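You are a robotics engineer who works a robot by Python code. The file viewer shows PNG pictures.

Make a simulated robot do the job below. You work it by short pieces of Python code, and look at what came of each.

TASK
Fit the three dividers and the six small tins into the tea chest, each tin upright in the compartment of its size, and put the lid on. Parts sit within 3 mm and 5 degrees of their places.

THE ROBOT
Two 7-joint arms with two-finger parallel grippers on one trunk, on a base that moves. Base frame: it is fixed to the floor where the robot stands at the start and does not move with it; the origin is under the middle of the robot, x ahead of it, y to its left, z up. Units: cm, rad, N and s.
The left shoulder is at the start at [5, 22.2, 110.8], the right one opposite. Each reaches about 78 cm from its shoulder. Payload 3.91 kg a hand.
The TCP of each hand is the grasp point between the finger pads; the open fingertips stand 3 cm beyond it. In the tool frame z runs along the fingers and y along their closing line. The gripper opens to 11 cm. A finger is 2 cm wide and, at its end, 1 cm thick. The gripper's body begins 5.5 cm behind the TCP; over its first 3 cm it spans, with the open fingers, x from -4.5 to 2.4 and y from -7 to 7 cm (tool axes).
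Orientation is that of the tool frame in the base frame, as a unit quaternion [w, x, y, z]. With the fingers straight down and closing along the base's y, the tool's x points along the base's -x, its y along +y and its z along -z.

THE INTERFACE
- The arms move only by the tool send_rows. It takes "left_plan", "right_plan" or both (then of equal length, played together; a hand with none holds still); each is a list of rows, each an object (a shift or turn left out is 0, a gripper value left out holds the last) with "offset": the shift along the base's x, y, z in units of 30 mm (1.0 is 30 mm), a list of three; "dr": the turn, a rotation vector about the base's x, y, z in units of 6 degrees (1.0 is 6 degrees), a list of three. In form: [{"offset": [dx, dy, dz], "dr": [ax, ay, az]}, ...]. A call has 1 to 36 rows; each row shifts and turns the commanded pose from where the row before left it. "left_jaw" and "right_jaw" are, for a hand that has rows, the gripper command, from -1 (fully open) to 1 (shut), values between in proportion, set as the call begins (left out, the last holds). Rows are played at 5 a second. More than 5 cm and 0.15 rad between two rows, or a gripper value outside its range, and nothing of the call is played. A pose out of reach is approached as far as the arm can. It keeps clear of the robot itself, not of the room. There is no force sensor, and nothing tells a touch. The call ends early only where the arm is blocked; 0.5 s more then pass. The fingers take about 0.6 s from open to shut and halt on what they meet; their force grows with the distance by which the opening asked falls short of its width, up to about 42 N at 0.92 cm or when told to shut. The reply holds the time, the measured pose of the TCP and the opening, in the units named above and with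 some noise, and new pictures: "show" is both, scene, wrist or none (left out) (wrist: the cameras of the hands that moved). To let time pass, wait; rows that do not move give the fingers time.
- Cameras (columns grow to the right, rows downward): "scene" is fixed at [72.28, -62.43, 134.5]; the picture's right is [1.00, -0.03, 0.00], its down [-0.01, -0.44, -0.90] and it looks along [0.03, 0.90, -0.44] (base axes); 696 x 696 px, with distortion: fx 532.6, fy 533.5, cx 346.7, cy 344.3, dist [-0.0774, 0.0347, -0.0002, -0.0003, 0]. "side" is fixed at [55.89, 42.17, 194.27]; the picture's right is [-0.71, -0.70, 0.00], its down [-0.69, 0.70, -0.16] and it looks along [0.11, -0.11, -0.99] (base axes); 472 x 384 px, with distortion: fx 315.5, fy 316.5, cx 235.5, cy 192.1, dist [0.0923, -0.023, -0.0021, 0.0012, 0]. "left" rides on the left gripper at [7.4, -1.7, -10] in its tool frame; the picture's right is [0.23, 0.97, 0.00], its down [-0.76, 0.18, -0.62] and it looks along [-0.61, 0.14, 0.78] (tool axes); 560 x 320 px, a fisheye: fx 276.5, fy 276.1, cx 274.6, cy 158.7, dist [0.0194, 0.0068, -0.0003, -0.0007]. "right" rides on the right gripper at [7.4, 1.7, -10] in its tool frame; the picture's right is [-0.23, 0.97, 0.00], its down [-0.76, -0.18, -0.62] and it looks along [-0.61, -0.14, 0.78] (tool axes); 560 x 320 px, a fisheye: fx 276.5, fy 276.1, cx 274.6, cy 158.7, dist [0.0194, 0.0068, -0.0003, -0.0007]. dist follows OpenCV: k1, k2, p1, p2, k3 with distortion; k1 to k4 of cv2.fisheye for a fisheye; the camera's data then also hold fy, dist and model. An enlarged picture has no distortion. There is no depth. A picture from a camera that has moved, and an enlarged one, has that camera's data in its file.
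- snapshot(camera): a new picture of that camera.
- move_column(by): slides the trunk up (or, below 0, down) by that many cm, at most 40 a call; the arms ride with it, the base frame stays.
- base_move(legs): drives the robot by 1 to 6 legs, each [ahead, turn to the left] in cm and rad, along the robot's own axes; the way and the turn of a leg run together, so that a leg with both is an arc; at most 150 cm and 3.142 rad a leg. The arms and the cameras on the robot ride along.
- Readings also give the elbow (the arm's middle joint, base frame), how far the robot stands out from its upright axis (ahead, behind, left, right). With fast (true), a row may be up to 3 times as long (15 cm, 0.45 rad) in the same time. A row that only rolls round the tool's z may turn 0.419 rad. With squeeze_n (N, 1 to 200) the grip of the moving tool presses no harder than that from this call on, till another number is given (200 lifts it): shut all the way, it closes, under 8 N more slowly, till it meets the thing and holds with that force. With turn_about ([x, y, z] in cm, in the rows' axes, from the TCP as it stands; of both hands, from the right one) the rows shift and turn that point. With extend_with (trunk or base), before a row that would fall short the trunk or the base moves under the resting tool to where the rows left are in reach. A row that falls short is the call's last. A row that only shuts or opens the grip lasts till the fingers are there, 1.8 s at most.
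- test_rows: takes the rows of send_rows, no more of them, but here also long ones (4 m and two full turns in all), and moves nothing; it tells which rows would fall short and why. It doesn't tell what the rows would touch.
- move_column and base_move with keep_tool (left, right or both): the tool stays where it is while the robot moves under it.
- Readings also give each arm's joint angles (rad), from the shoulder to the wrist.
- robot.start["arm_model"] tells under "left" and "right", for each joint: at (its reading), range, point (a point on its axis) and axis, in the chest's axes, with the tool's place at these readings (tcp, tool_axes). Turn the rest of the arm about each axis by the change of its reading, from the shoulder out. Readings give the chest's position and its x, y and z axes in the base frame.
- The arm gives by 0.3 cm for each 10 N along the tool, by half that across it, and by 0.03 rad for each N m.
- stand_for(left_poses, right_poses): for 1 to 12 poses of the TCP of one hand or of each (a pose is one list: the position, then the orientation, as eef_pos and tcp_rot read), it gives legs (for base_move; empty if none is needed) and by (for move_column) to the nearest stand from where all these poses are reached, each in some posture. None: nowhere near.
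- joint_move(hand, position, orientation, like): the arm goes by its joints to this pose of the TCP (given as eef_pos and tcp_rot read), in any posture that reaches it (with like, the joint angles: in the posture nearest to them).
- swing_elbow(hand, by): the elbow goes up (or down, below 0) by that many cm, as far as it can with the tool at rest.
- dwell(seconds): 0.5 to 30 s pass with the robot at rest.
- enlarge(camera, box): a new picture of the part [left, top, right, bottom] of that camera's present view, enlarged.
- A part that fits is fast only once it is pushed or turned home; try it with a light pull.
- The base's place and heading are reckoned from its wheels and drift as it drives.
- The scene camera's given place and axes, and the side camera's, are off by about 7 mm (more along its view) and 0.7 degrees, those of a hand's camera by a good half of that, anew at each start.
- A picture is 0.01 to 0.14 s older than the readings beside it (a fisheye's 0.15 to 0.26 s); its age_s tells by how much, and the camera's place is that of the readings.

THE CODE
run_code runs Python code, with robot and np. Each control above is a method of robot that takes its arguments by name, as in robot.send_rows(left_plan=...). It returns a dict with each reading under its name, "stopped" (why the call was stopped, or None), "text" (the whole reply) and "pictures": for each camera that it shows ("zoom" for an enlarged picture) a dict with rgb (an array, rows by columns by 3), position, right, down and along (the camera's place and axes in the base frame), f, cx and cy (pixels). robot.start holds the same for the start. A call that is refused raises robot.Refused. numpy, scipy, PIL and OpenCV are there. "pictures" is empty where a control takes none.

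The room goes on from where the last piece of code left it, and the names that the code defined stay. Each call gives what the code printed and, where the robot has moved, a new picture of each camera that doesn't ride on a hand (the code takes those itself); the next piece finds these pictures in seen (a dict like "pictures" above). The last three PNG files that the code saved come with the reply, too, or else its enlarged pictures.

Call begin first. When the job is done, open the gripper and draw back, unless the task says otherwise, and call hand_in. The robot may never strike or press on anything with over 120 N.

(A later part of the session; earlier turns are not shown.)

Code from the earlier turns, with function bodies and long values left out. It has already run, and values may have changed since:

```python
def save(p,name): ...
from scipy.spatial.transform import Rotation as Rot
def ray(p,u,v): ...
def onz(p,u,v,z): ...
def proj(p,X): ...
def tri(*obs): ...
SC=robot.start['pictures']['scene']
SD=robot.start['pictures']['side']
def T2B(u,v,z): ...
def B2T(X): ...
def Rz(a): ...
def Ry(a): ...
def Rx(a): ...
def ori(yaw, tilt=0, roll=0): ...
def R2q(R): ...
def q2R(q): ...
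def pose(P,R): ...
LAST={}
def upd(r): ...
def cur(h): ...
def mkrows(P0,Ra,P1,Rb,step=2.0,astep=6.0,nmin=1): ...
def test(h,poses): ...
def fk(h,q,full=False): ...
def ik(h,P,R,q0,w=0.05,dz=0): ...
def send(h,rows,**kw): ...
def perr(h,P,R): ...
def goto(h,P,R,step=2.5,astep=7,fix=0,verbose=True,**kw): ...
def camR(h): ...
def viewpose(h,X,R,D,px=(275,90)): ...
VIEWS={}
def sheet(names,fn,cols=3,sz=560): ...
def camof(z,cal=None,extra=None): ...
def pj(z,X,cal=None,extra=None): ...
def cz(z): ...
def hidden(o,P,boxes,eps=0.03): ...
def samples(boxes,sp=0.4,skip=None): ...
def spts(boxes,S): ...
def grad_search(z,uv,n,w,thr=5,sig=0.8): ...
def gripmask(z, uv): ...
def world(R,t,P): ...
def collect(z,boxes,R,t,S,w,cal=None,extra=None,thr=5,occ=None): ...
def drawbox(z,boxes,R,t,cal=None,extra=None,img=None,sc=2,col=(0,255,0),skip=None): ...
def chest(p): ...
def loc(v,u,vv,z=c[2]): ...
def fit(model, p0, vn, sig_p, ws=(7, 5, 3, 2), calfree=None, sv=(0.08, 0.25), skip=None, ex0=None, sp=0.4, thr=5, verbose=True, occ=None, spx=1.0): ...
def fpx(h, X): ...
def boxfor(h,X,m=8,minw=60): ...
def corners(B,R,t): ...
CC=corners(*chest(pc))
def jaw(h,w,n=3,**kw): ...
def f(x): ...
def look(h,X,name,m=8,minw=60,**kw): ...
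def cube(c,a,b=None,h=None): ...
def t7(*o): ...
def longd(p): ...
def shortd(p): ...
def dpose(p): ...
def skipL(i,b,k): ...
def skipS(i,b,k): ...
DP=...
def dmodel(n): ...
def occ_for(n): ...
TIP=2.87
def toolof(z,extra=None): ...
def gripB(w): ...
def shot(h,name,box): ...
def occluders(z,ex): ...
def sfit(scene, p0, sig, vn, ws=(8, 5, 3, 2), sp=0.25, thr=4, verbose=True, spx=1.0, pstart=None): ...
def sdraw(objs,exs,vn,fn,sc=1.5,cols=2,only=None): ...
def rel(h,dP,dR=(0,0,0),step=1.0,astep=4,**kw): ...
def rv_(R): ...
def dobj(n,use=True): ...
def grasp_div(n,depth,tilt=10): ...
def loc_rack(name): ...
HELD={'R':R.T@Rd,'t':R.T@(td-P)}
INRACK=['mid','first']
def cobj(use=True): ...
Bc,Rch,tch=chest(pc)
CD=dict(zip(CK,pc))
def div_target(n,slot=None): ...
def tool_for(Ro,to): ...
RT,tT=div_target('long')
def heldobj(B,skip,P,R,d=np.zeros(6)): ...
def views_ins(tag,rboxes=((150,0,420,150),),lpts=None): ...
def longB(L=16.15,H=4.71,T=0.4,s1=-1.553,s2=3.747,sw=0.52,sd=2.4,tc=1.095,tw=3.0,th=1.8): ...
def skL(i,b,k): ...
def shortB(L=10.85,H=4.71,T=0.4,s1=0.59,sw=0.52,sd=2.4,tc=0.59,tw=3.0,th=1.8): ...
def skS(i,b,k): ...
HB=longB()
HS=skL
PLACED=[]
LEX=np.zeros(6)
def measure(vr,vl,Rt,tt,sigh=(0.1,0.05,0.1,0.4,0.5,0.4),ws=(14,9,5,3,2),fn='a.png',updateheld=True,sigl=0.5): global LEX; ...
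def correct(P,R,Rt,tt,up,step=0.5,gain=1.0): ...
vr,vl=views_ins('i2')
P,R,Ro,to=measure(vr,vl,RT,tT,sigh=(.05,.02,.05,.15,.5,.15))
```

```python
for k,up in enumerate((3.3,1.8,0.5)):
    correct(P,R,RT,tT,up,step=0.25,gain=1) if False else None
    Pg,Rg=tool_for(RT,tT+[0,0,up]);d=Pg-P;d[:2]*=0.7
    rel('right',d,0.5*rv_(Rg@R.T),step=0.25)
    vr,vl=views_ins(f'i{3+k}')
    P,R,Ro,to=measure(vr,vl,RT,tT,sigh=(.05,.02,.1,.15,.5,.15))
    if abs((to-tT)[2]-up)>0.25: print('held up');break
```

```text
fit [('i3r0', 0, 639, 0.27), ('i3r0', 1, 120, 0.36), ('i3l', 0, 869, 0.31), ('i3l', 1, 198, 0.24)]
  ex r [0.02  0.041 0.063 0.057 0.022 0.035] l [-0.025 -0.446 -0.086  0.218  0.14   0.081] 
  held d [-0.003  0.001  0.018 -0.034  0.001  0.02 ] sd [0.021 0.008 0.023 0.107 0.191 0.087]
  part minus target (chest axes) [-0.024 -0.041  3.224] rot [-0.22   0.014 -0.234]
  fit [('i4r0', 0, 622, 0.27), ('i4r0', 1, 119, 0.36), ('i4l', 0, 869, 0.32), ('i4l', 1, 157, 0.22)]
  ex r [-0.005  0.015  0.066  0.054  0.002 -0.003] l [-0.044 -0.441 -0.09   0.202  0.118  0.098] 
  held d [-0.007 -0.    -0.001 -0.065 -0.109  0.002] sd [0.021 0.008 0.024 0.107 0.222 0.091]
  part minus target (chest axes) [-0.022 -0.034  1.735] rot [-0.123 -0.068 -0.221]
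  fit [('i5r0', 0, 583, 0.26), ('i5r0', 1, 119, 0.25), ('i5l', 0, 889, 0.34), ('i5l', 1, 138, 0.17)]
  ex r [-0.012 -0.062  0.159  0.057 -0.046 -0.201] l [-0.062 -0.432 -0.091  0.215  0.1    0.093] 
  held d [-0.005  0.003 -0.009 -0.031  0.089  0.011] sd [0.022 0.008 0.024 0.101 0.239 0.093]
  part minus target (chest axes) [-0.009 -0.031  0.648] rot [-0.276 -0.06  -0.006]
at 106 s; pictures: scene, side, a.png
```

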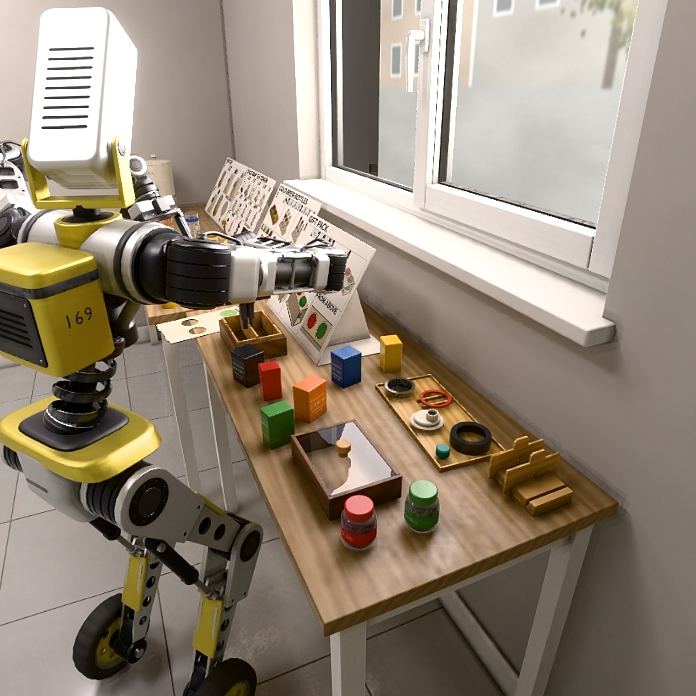

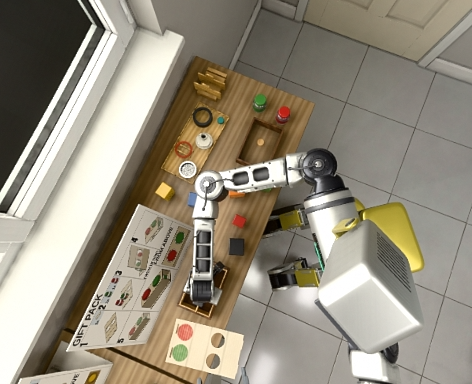

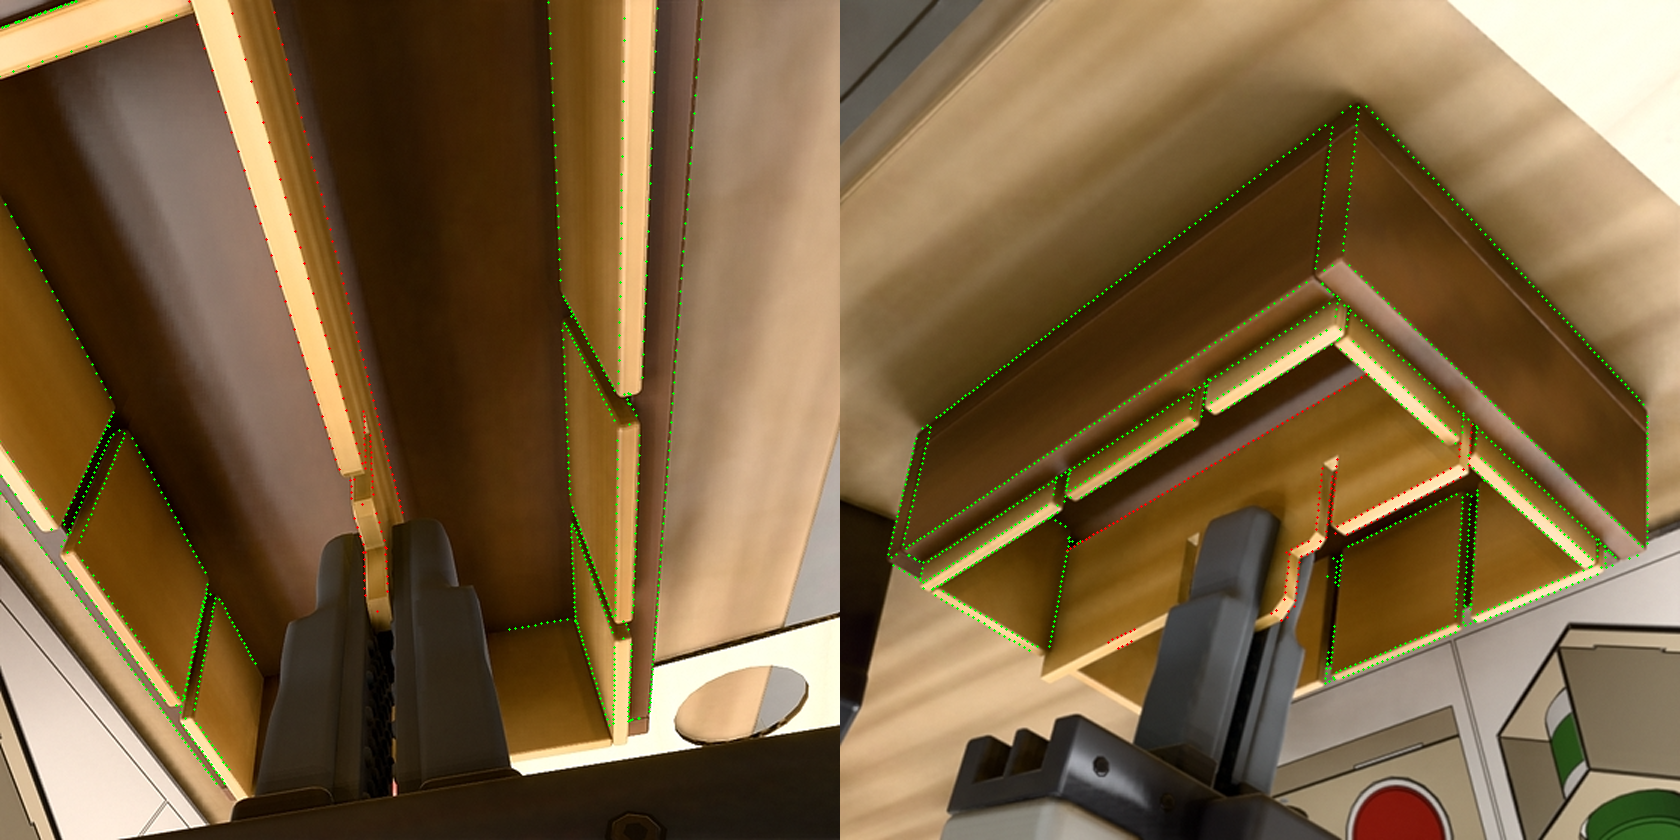

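```python
rel('right',np.array([0,0,-0.85])+Rch@[0.005,0.02,0],step=0.2)
vr,vl=views_ins('i6')
P,R,Ro,to=measure(vr,vl,RT,tT,sigh=(.05,.02,.1,.15,.5,.15))
```

```text
fit [('i6r0', 0, 542, 0.3), ('i6r0', 1, 79, 0.34), ('i6l', 0, 870, 0.34), ('i6l', 1, 81, 0.12)]
  ex r [ 0.037 -0.055 -0.097 -0.101  0.005 -0.002] l [-0.043 -0.476  0.03   0.143  0.137  0.207] 
  held d [ 0.001  0.006  0.022 -0.005 -0.128 -0.037] sd [0.022 0.008 0.03  0.146 0.284 0.102]
  part minus target (chest axes) [ 0.008  0.043 -0.005] rot [ 0.136 -0.071  0.219]
at 108 s; pictures: scene, side, a.png
```

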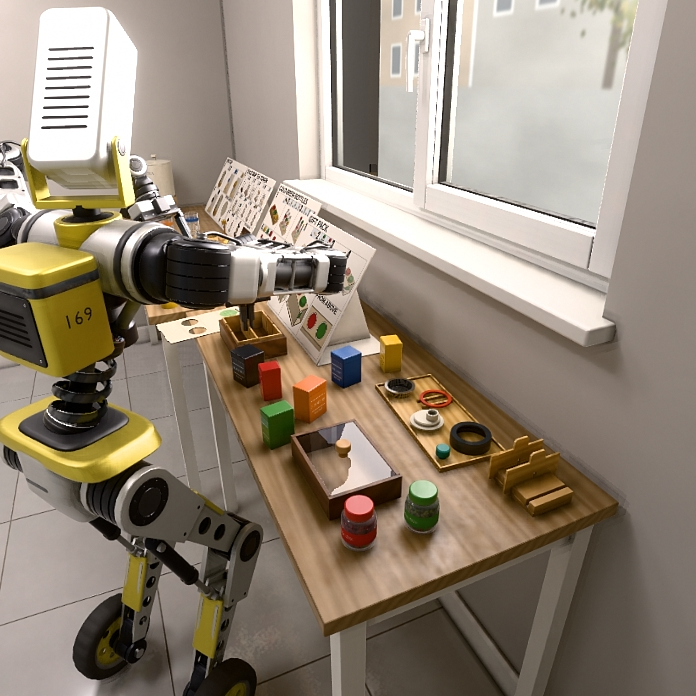

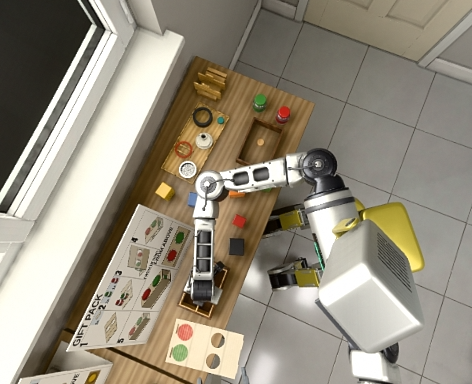

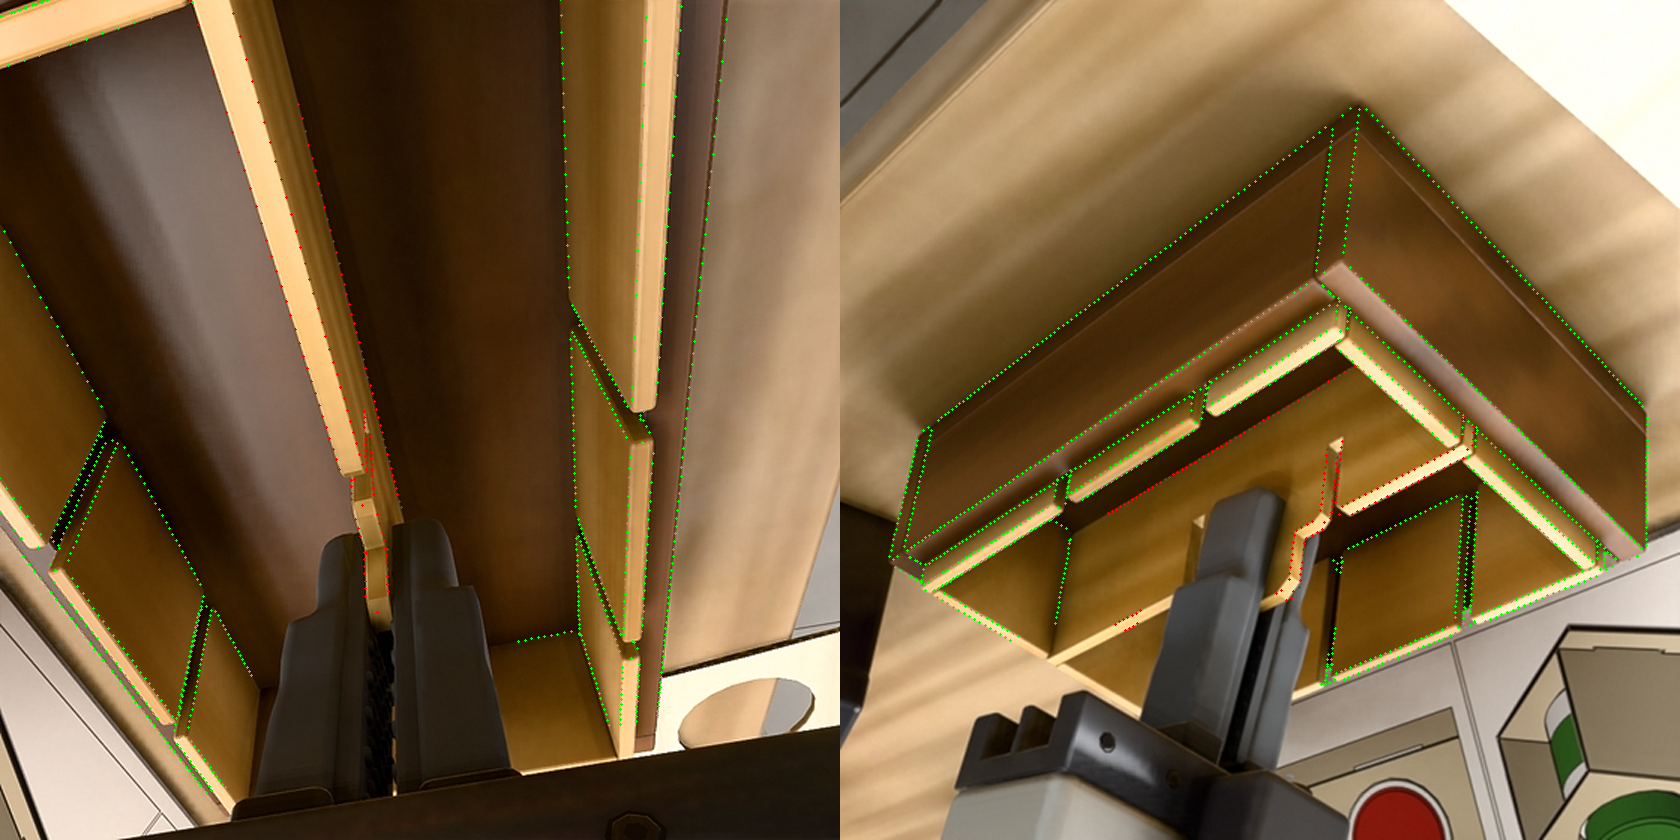

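```python
rel('right',[0,0,0.12],step=0.2)
print(jaw('right',2.4))
rel('right',[0,0,4],step=0.8);rel('right',[0,0,7],step=2)
upd(robot.dwell(seconds=0.5))
look('right',CC,'k0r',m=4);look('left',CC,'k0l',m=4)
def check_parts(parts,vr,vl,sig=(.1,.1,.1,.3,.3,.3),ws=(12,8,5,3,2),others=(),fn='a.png'):
    # parts: list of (boxes,R,t,skip) at their targets; gives offsets in the chest's axes
    global LEX
    n=len(parts)
    def sc(p):
        ex={v:p[6*i:6*i+6] for i,v in enumerate(vr+vl)};k=6*len(vr+vl);objs=[cobj()]
        for i,(B,R,t,sk) in enumerate(parts):
            d=p[k+6*i:k+6*i+6];objs.append((B,Rot.from_rotvec(np.radians(Rch@d[3:])).as_matrix()@R,t+Rch@d[:3],sk,True))
        return objs+list(others),ex
    p0=np.r_[np.zeros(6*len(vr)),np.tile(LEX,len(vl)),np.zeros(6*n)]
    p,sd=sfit(sc,p0,([.15]*3+[.2]*3)*len(vr)+[.4]*6*len(vl)+list(sig)*n,vr+vl,ws=ws)
    objs,ex=sc(p);sdraw(objs,ex,vr+vl,fn);k=6*len(vr+vl)
    for v in ex: print('  ex',v,ex[v])
    for i in range(n): print('  part',i,p[k+6*i:k+6*i+6],'sd',sd[k+6*i:k+6*i+6])
    return objs[1:1+n],ex
o,ex=check_parts([(longB(),RT,tT,skL)],['k0r'],['k0l'])
PLACED=[o[0]]
```

```text
2.42
  fit [('k0r', 0, 699, 0.3), ('k0r', 1, 156, 0.12), ('k0l', 0, 1033, 0.32), ('k0l', 1, 171, 0.12)]
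  ex k0r [ 0.008  0.089 -0.025  0.056 -0.012 -0.041]
  ex k0l [-0.001 -0.542 -0.128  0.132  0.158  0.213]
  part 0 [ 0.021  0.044 -0.002 -0.033 -0.084  0.052] sd [0.009 0.021 0.018 0.172 0.231 0.102]
at 112 s; pictures: scene, side, a.png
```

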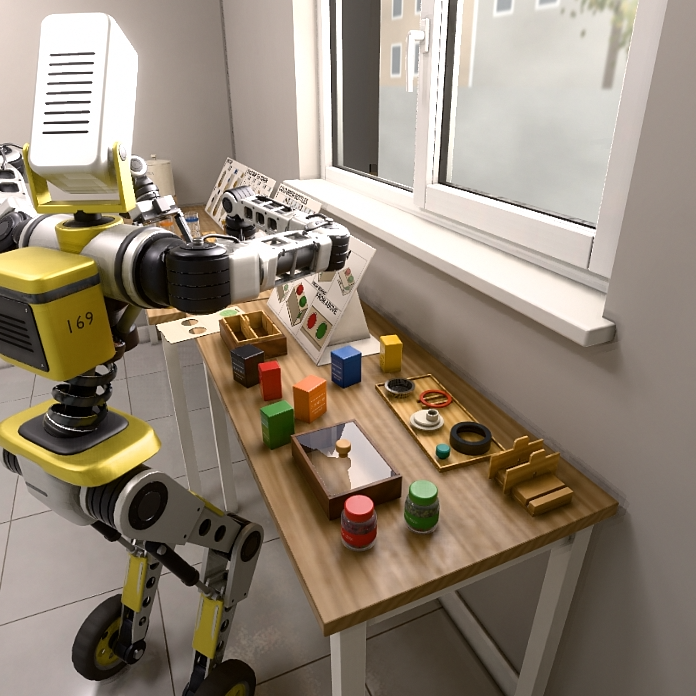

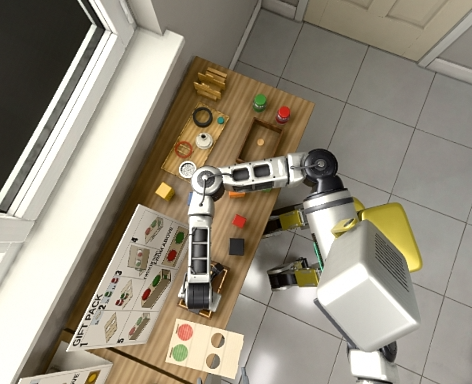

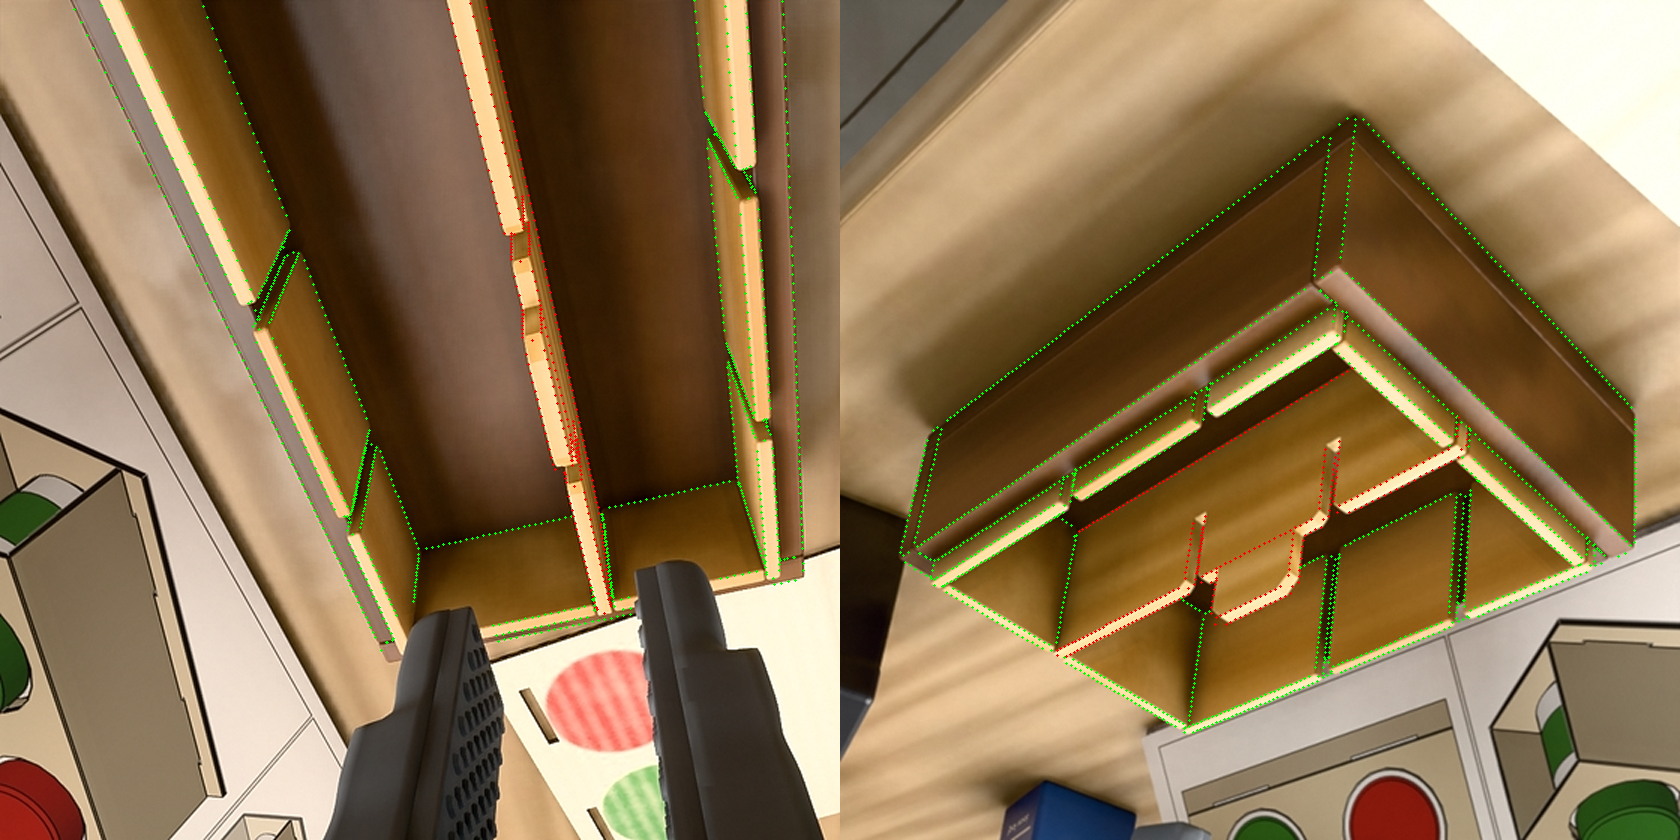

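```python
print('card top',B2T(tri((SC,376,247),(SD,138,205))[0]),'bottom',B2T(tri((SC,321,364),(SD,198,226))[0]))
def dobj(n,use=True): return (shortB(),*dpose(DP[n]),skS,use)
def grasp_short(n,a=-1.45,depth=1.5,tilt=10):
    R,t=dpose(DP[n]);Rt=ori(DP[n][2],tilt);tipP=t+R@[a,0,-depth];return tipP-Rt@[0,0,TIP],Rt
def path(h,way,step=2.5,**kw):
    for P,R in way:
        r=goto(h,P,R,step=step,**kw)
        if r['stopped']: raise RuntimeError(r['stopped'])
PG,RG=grasp_short('first')
way=[(T2B(14,55,98),ori(80,10)),(T2B(24,28,98),ori(40,10)),(PG+[0,0,10],RG),(PG+[0,0,4.7],RG)]
print(test('right',way+[(PG,RG)]))
path('right',way[:3]);goto('right',*way[3],step=1.2)
shot('right','g4',[170,0,380,180])
P,R=loc_rack('g4');print('to go',(PG-P)@Rz(22.3),rv_(RG@R.T)@Rz(22.3))
```

```text
card top [ 37.812  63.953 101.632] bottom [22.978 62.665 75.415]
every row is in reach
right at T [14.049 54.981 98.04 ] err [-0.053 -0.    -0.04 ] [ 0.027 -0.388 -0.013] w 2.42 q [1.478, 1.038, -1.211, 2.409, 1.604, -1.695, 0.995] elb [ 23.  26. 110.]
right at T [24.104 28.053 97.96 ] err [-0.077 -0.088  0.04 ] [ 0.148 -0.186  0.22 ] w 2.42 q [1.468, 2.077, -1.276, 2.276, 1.653, -1.548, 0.55] elb [  1.   7. 113.]
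right at T [37.613 13.385 92.9  ] err [ 0.022  0.086 -0.006] [-0.127  0.036 -0.13 ] w 2.42 q [1.447, 1.911, -1.484, 1.511, 1.574, -1.372, 0.248] elb [  6.   8. 112.]
right at T [37.751 13.566 87.64 ] err [-0.038 -0.134 -0.046] [ 0.344  0.012 -0.093] w 2.42 q [1.401, 1.883, -1.625, 1.501, 1.588, -1.196, 0.265] elb [  6.   9. 112.]
  fit [('g4', 0, 98, 0.29), ('g4', 1, 171, 0.19)]
  extra [-0.121  0.039  0.061 -0.022  0.055  0.063] sd [0.041 0.033 0.039 0.101 0.13  0.072]
to go [ 0.122 -0.113 -4.86 ] [ 0.253 -0.262 -0.247]
at 121 s; pictures: scene, side, a.png
```

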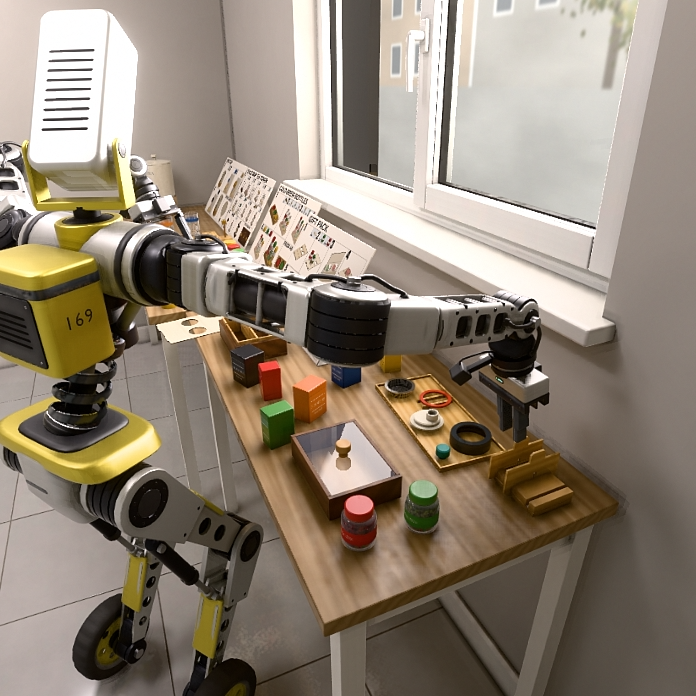

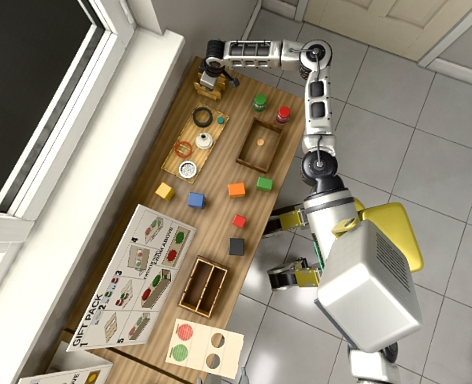

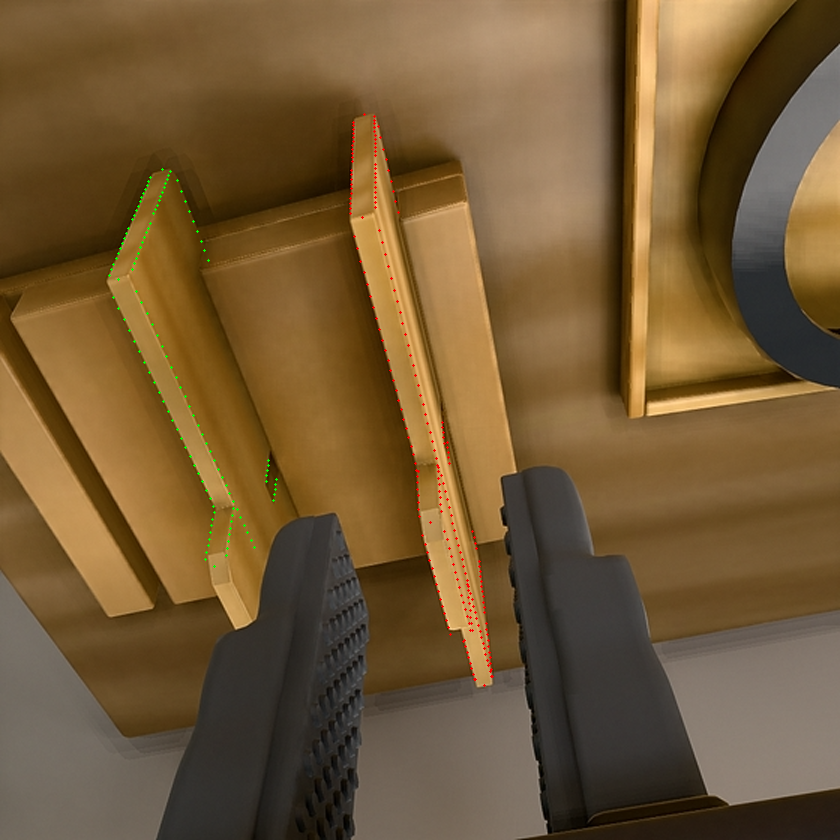

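```python
def pick_short(n,P,R,tag):
    global HELD
    rel('right',PG-P,rv_(RG@R.T),step=0.8)
    shot('right',tag+'a',[180,0,400,180])
    P,R=loc_rack(tag+'a');e=(PG-P)@Rz(22.3);print('to go',e,rv_(RG@R.T)@Rz(22.3))
    if abs(e[1])>0.05 or np.linalg.norm(e)>0.25:
        rel('right',PG-P,rv_(RG@R.T),step=0.8);shot('right',tag+'a',[180,0,400,180])
        P,R=loc_rack(tag+'a');e=(PG-P)@Rz(22.3);print('to go',e,rv_(RG@R.T)@Rz(22.3))
    assert abs(e[1])<0.12
    print(jaw('right',0.9),jaw('right',0,n=4))
    shot('right',tag+'b',[180,0,400,180])
    P,R=loc_rack(tag+'b');Rd,td=dpose(DP[n])
    HELD={'R':R.T@Rd,'t':R.T@(td-P)};print(HELD)
    rel('right',[0,0,3],step=0.6);rel('right',[0,0,4.5],step=1.2)
    print(LAST['right_grip_width'],B2T(cur('right')[0]));INRACK.remove(n)
    shot('scene','s2',[460,370,620,530]);save(VIEWS['s2'],'c.png')
pick_short('first',P,R,'g5')
```

```text
fit [('g5a', 0, 62, 0.39), ('g5a', 1, 148, 0.41)]
  extra [ 0.036 -0.     0.385 -0.004 -0.123  0.159] sd [0.035 0.028 0.032 0.106 0.135 0.081]
to go [-0.08  -0.144 -0.355] [-0.183  0.213  0.287]
  fit [('g5a', 0, 59, 0.45), ('g5a', 1, 129, 0.55)]
  extra [-0.015  0.051  0.062  0.18   0.018 -0.16 ] sd [0.034 0.026 0.033 0.11  0.136 0.086]
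to go [-0.041  0.031  0.394] [ 0.096 -0.136  0.102]
0.84 0.31
  fit [('g5b', 0, 91, 0.45), ('g5b', 1, 57, 0.26)]
  extra [-0.065  0.099  0.025  0.094  0.024 -0.043] sd [0.034 0.029 0.032 0.113 0.134 0.111]
{'R': array([[-0.985,  0.001, -0.171],
       [ 0.001,  1.   , -0.001],
       [ 0.171, -0.001, -0.985]]), 't': array([-1.772, -0.016,  1.224])}
0.31 [37.511 13.426 90.13 ]
at 128 s; pictures: scene, side, a.png, c.png
```

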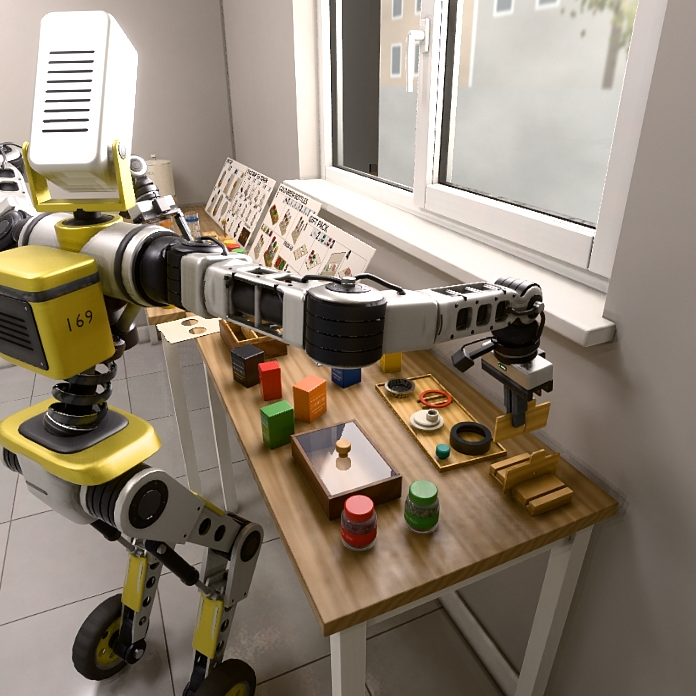

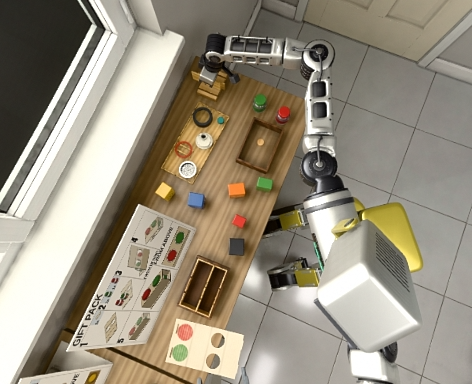

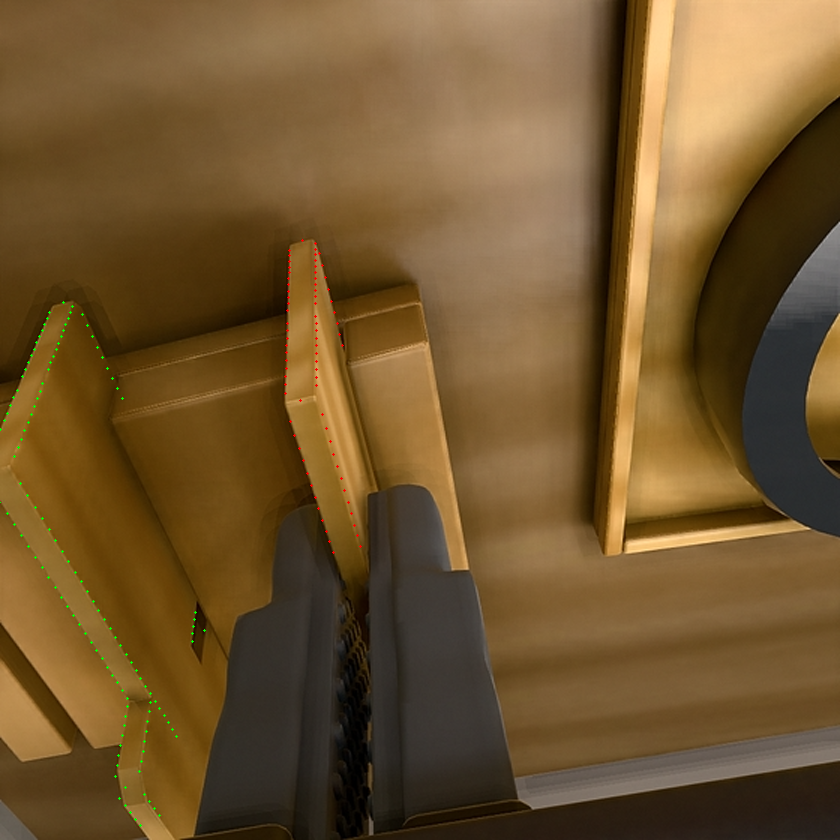

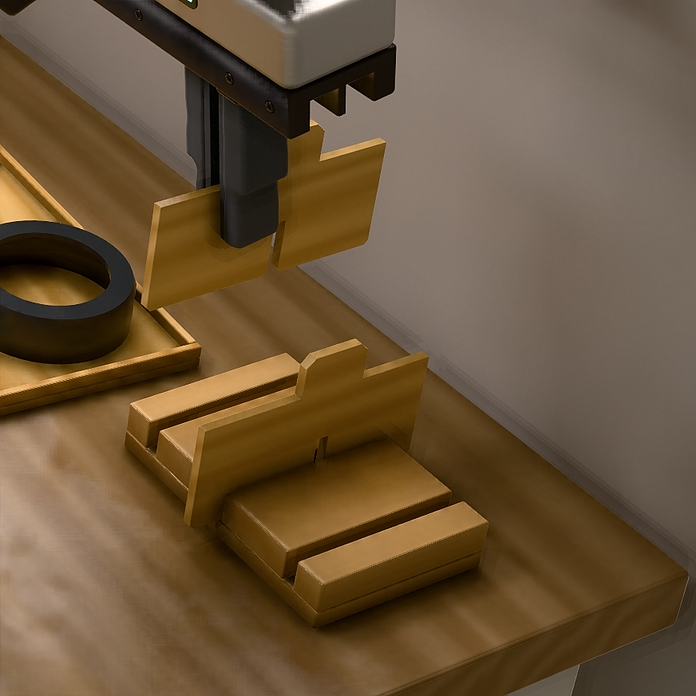

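```python
HB=shortB();HS=skS
RT,tT=div_target('short',CD['gb1']);tT=tT+Rch@[0.01,0.015,0];PP,RP=tool_for(RT,tT);print(B2T(PP))
way=[(T2B(33,14,95),ori(22,10)),(T2B(24,28,98),ori(45,10)),(T2B(14,55,98),ori(100,10)),(T2B(12,72,97),ori(160,10)),(PP+[0,0,12],RP),(PP+[0,0,7.3],RP)]
print(test('right',way+[(PP,RP)]))
path('right',way[:5],step=2.2);goto('right',*way[5],step=1.2)
upd(robot.dwell(seconds=0.5))
vr,vl=views_ins('j0',rboxes=((150,0,420,190),))
P,R,Ro,to=measure(vr,vl,RT,tT,ws=(16,10,6,3,2))
```

```text
[13.361 78.779 82.636]
every row is in reach
right at T [33.134 13.965 94.97 ] err [-0.137 -0.017  0.03 ] [-0.093  0.149  0.235] w 0.31 q [1.389, 2.059, -1.382, 1.717, 1.604, -1.415, 0.323] elb [  1.   7. 113.]
right at T [23.896 27.965 97.9  ] err [0.083 0.072 0.1  ] [ 0.364 -0.157 -0.085] w 0.31 q [1.428, 2.094, -1.248, 2.272, 1.681, -1.524, 0.44] elb [  0.   7. 113.]
right at T [14.064 55.018 98.18 ] err [-0.053 -0.04  -0.18 ] [-0.675  0.069  0.158] w 0.31 q [1.454, 1.072, -1.194, 2.398, 1.627, -1.648, 0.609] elb [ 23.  25. 110.]
right at T [12.017 72.001 96.84 ] err [-0.015 -0.007  0.16 ] [ 0.012  0.094 -0.222] w 0.31 q [1.478, 0.457, -1.302, 1.799, 1.613, -1.655, -0.424] elb [ 24.  43. 109.]
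right at T [13.281 78.706 94.75 ] err [ 0.046  0.098 -0.114] [-0.162  0.326  0.295] w 0.31 q [1.475, 0.19, -1.342, 1.349, 1.595, -1.717, -1.349] elb [ 20.  51. 109.]
right at T [13.393 78.823 89.75 ] err [-0.014 -0.052  0.186] [ 0.499 -0.247 -0.212] w 0.31 q [1.407, 0.19, -1.403, 1.328, 1.557, -1.635, -1.389] elb [ 20.  51. 106.]
  fit [('j0r0', 0, 751, 0.22), ('j0r0', 1, 67, 0.33), ('j0r0', 2, 123, 0.17), ('j0l', 0, 937, 0.32), ('j0l', 1, 164, 0.27), ('j0l', 2, 146, 0.13)]
  ex r [ 0.001 -0.033 -0.059 -0.058 -0.006 -0.014] l [-0.011 -0.538 -0.116  0.137  0.152  0.226] 
  held d [-0.034 -0.003  0.023 -0.143 -0.17  -0.015] sd [0.024 0.018 0.022 0.185 0.24  0.172]
  part minus target (chest axes) [0.185 0.053 7.139] rot [-0.236  0.327  0.129]
at 141 s; pictures: scene, side, a.png
```

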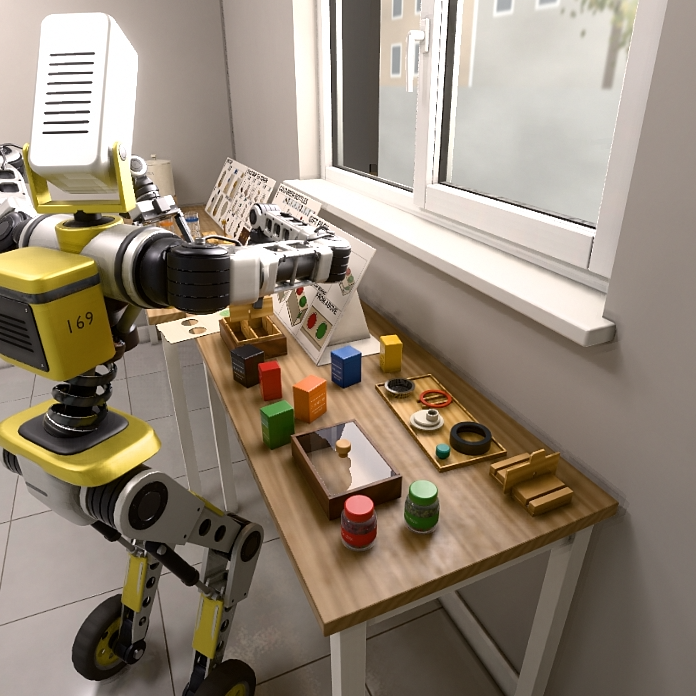

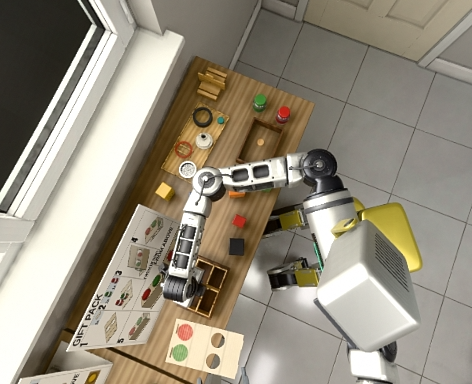

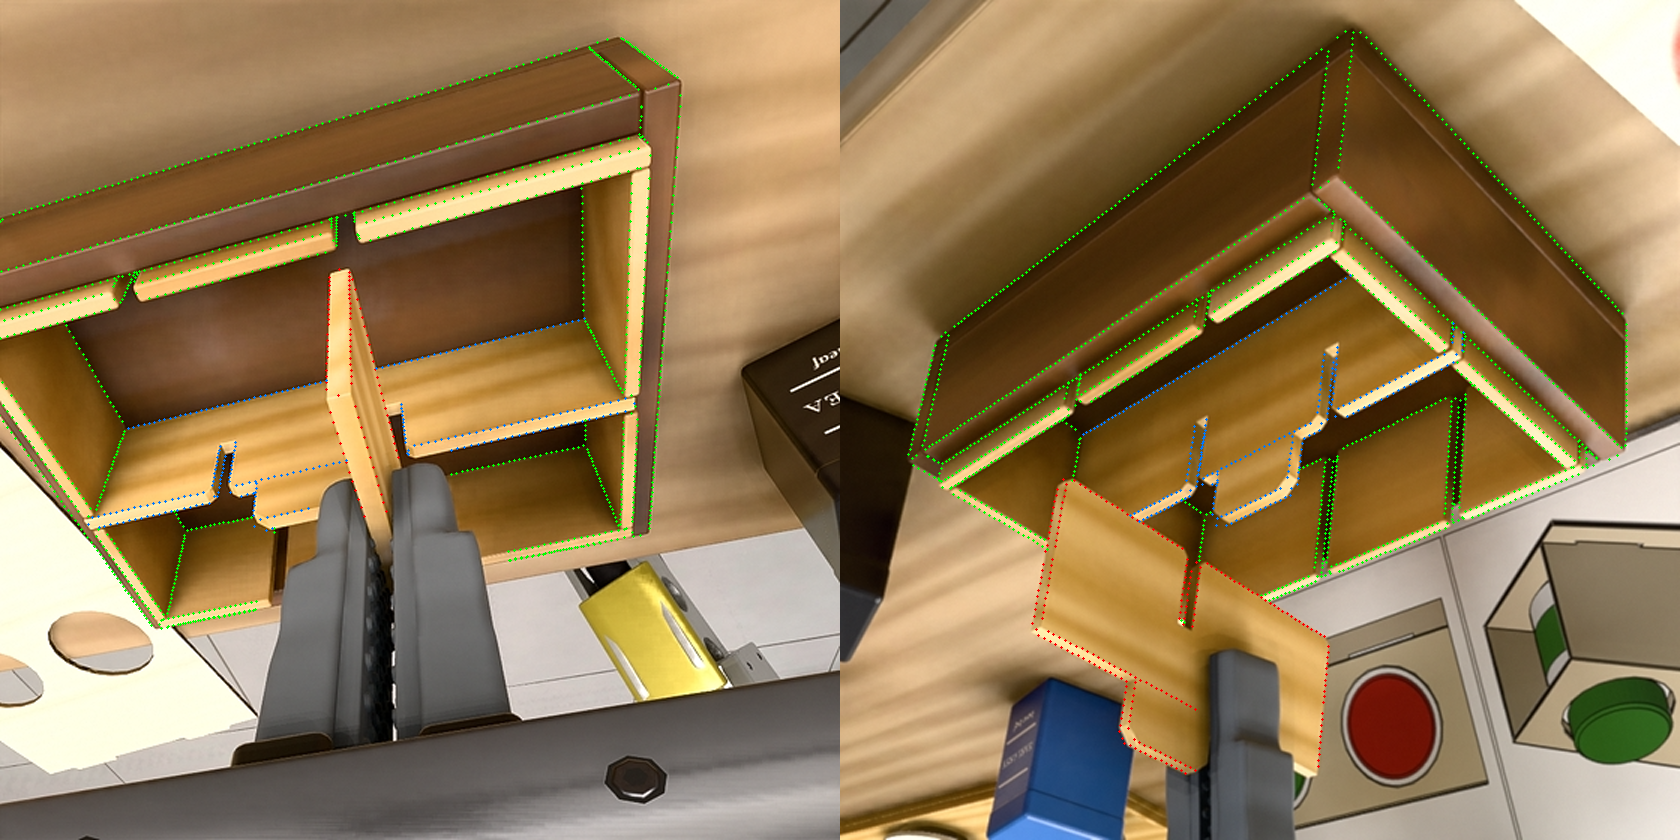

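```python
def stage(up,tag,gain=1.0,rg=0.7,step=0.3,sigh=(.04,.02,.05,.15,.4,.15),rb=((150,0,420,190),),lpts=None):
    global P,R,Ro,to
    Pg,Rg=tool_for(RT,tT+[0,0,up]);dR=rg*rv_(Rg@R.T)
    Rn=Rot.from_rotvec(np.radians(dR)).as_matrix()@R
    d=(tT+[0,0,up]-to);d[:2]*=gain
    d=to+d-Rn@HELD['t']-P
    rel('right',d,dR,step=step)
    vr,vl=views_ins(tag,rboxes=rb,lpts=lpts)
    P,R,Ro,to=measure(vr,vl,RT,tT,sigh=sigh)
    return (to-tT)@Rch,rv_(Ro@RT.T)@Rch
def bottom_err(half,H=4.71):
    pts=np.array([[-half,0,-H],[half,0,-H]]);return ((pts@Ro.T+to)-(pts@RT.T+tT))@Rch
e,er=stage(5.25,'j1')
for k in range(3):
    b=bottom_err(5.4);print('bottom ends',b)
    if np.abs(b[:,:2]).max()<0.045: break
    e,er=stage(5.15,'j1',gain=0.7)
```

```text
fit [('j1r0', 0, 710, 0.23), ('j1r0', 1, 67, 0.31), ('j1r0', 2, 107, 0.12), ('j1l', 0, 901, 0.34), ('j1l', 1, 159, 0.22), ('j1l', 2, 128, 0.16)]
  ex r [-0.015  0.073 -0.058  0.015 -0.118  0.047] l [ 0.006 -0.541 -0.168  0.108  0.147  0.212] 
  held d [ 0.005 -0.002 -0.006 -0.    -0.107  0.002] sd [0.019 0.011 0.019 0.119 0.212 0.108]
  part minus target (chest axes) [-0.033 -0.049  5.383] rot [-0.209  0.422  0.136]
bottom ends [[-0.068 -0.053  5.343]
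 [-0.068 -0.079  5.423]]
  fit [('j1r0', 0, 708, 0.27), ('j1r0', 1, 66, 0.35), ('j1r0', 2, 105, 0.13), ('j1l', 0, 894, 0.35), ('j1l', 1, 160, 0.22), ('j1l', 2, 121, 0.16)]
  ex r [ 0.084  0.02   0.022 -0.187  0.294  0.043] l [ 0.006 -0.551 -0.158  0.125  0.152  0.216] 
  held d [-0.003 -0.003 -0.019 -0.02  -0.016 -0.01 ] sd [0.019 0.011 0.019 0.121 0.215 0.109]
  part minus target (chest axes) [-0.046 -0.035  5.214] rot [0.065 0.244 0.151]
bottom ends [[-0.066 -0.016  5.191]
 [-0.066 -0.044  5.237]]
  fit [('j1r0', 0, 699, 0.21), ('j1r0', 1, 69, 0.34), ('j1r0', 2, 100, 0.13), ('j1l', 0, 896, 0.34), ('j1l', 1, 161, 0.2), ('j1l', 2, 122, 0.17)]
  ex r [-0.072 -0.125  0.074 -0.026 -0.103  0.042] l [ 0.018 -0.556 -0.159  0.127  0.158  0.211] 
  held d [-0.01   0.003  0.027  0.002 -0.039 -0.013] sd [0.019 0.011 0.019 0.119 0.212 0.109]
  part minus target (chest axes) [-0.017 -0.064  5.043] rot [ 0.038 -0.195  0.082]
bottom ends [[-0.001 -0.053  5.061]
 [-0.001 -0.068  5.024]]
  fit [('j1r0', 0, 703, 0.21), ('j1r0', 1, 68, 0.34), ('j1r0', 2, 101, 0.13), ('j1l', 0, 894, 0.33), ('j1l', 1, 159, 0.2), ('j1l', 2, 123, 0.15)]
  ex r [ 0.034  0.028 -0.195  0.136 -0.127  0.499] l [ 0.019 -0.555 -0.151  0.124  0.171  0.22 ] 
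  held d [-0.005 -0.     0.003  0.    -0.013 -0.012] sd [0.019 0.011 0.019 0.119 0.211 0.108]
  part minus target (chest axes) [ 0.115 -0.012  5.034] rot [ 0.086 -0.202  0.049]
at 144 s; pictures: scene, side, a.png
```

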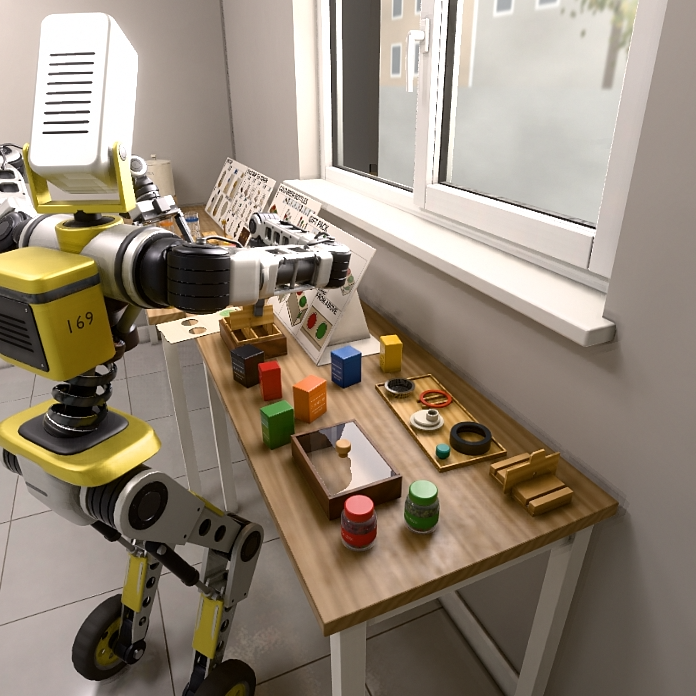

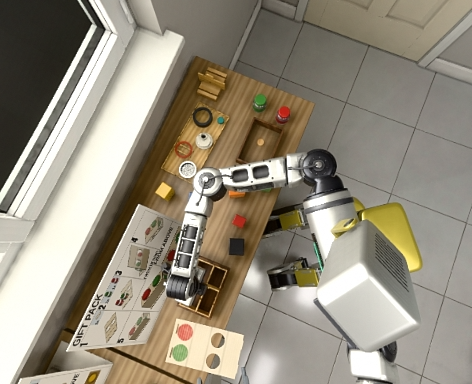

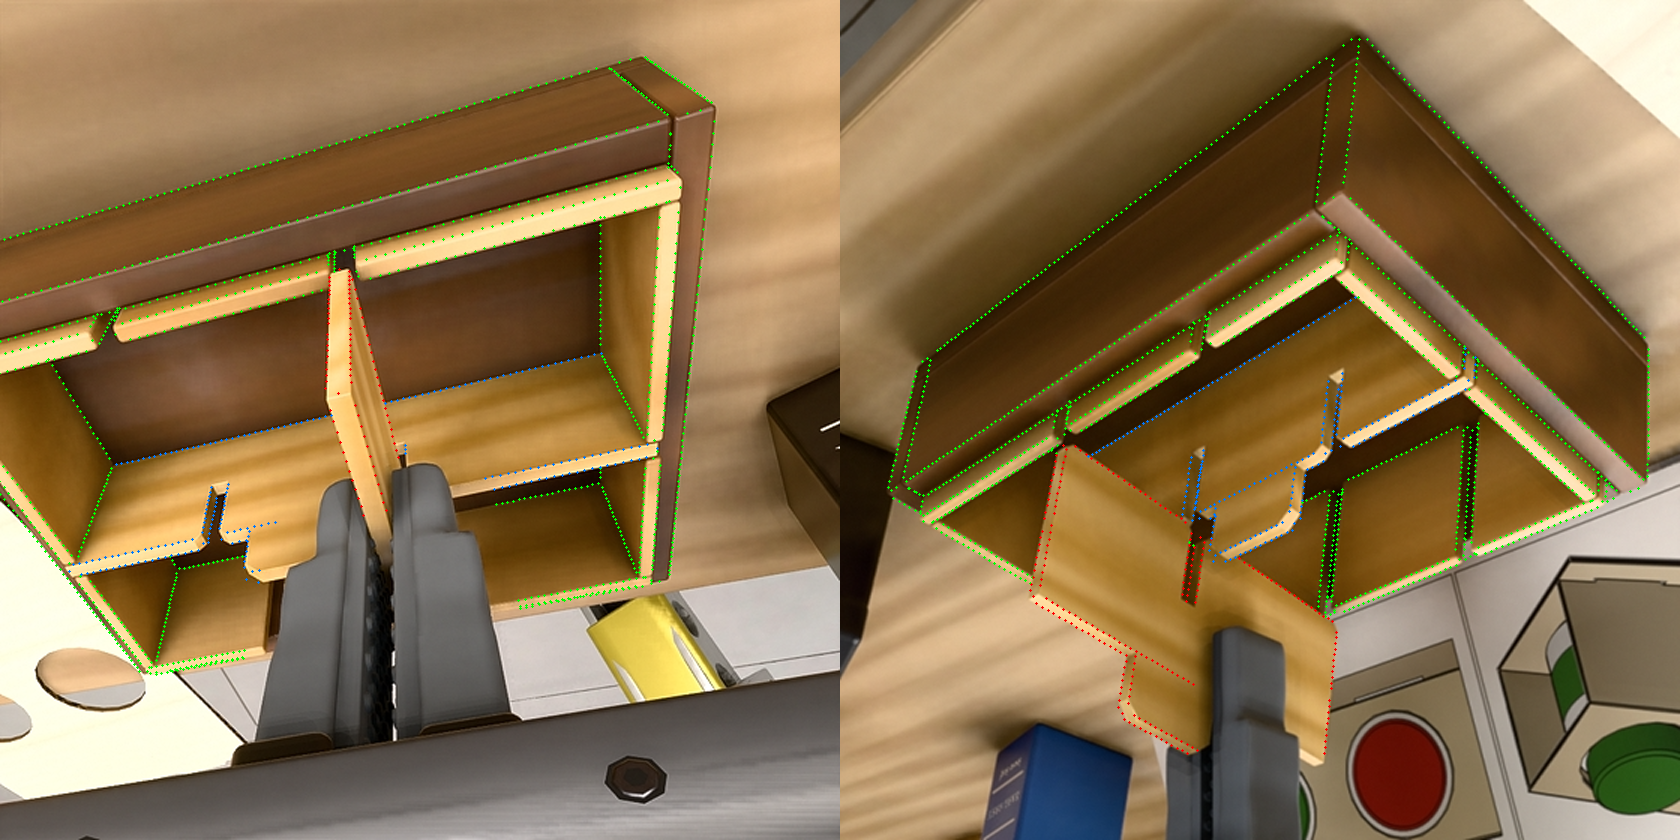

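```python
e,er=stage(4.4,'j2',gain=0.7,rg=0.0,step=0.25);print(bottom_err(5.4))
```

```text
fit [('j2r0', 0, 669, 0.18), ('j2r0', 1, 69, 0.36), ('j2r0', 2, 99, 0.15), ('j2l', 0, 894, 0.32), ('j2l', 1, 152, 0.23), ('j2l', 2, 122, 0.19)]
  ex r [-0.077 -0.045  0.081  0.016 -0.096 -0.021] l [ 0.02  -0.541 -0.146  0.115  0.176  0.22 ] 
  held d [ 0.005 -0.    -0.002 -0.003  0.035 -0.003] sd [0.019 0.011 0.019 0.12  0.219 0.108]
  part minus target (chest axes) [-0.007  0.076  4.668] rot [ 0.041 -0.231 -0.424]
[[0.012 0.039 4.69 ]
 [0.012 0.119 4.646]]
at 145 s; pictures: scene, side, a.png
```

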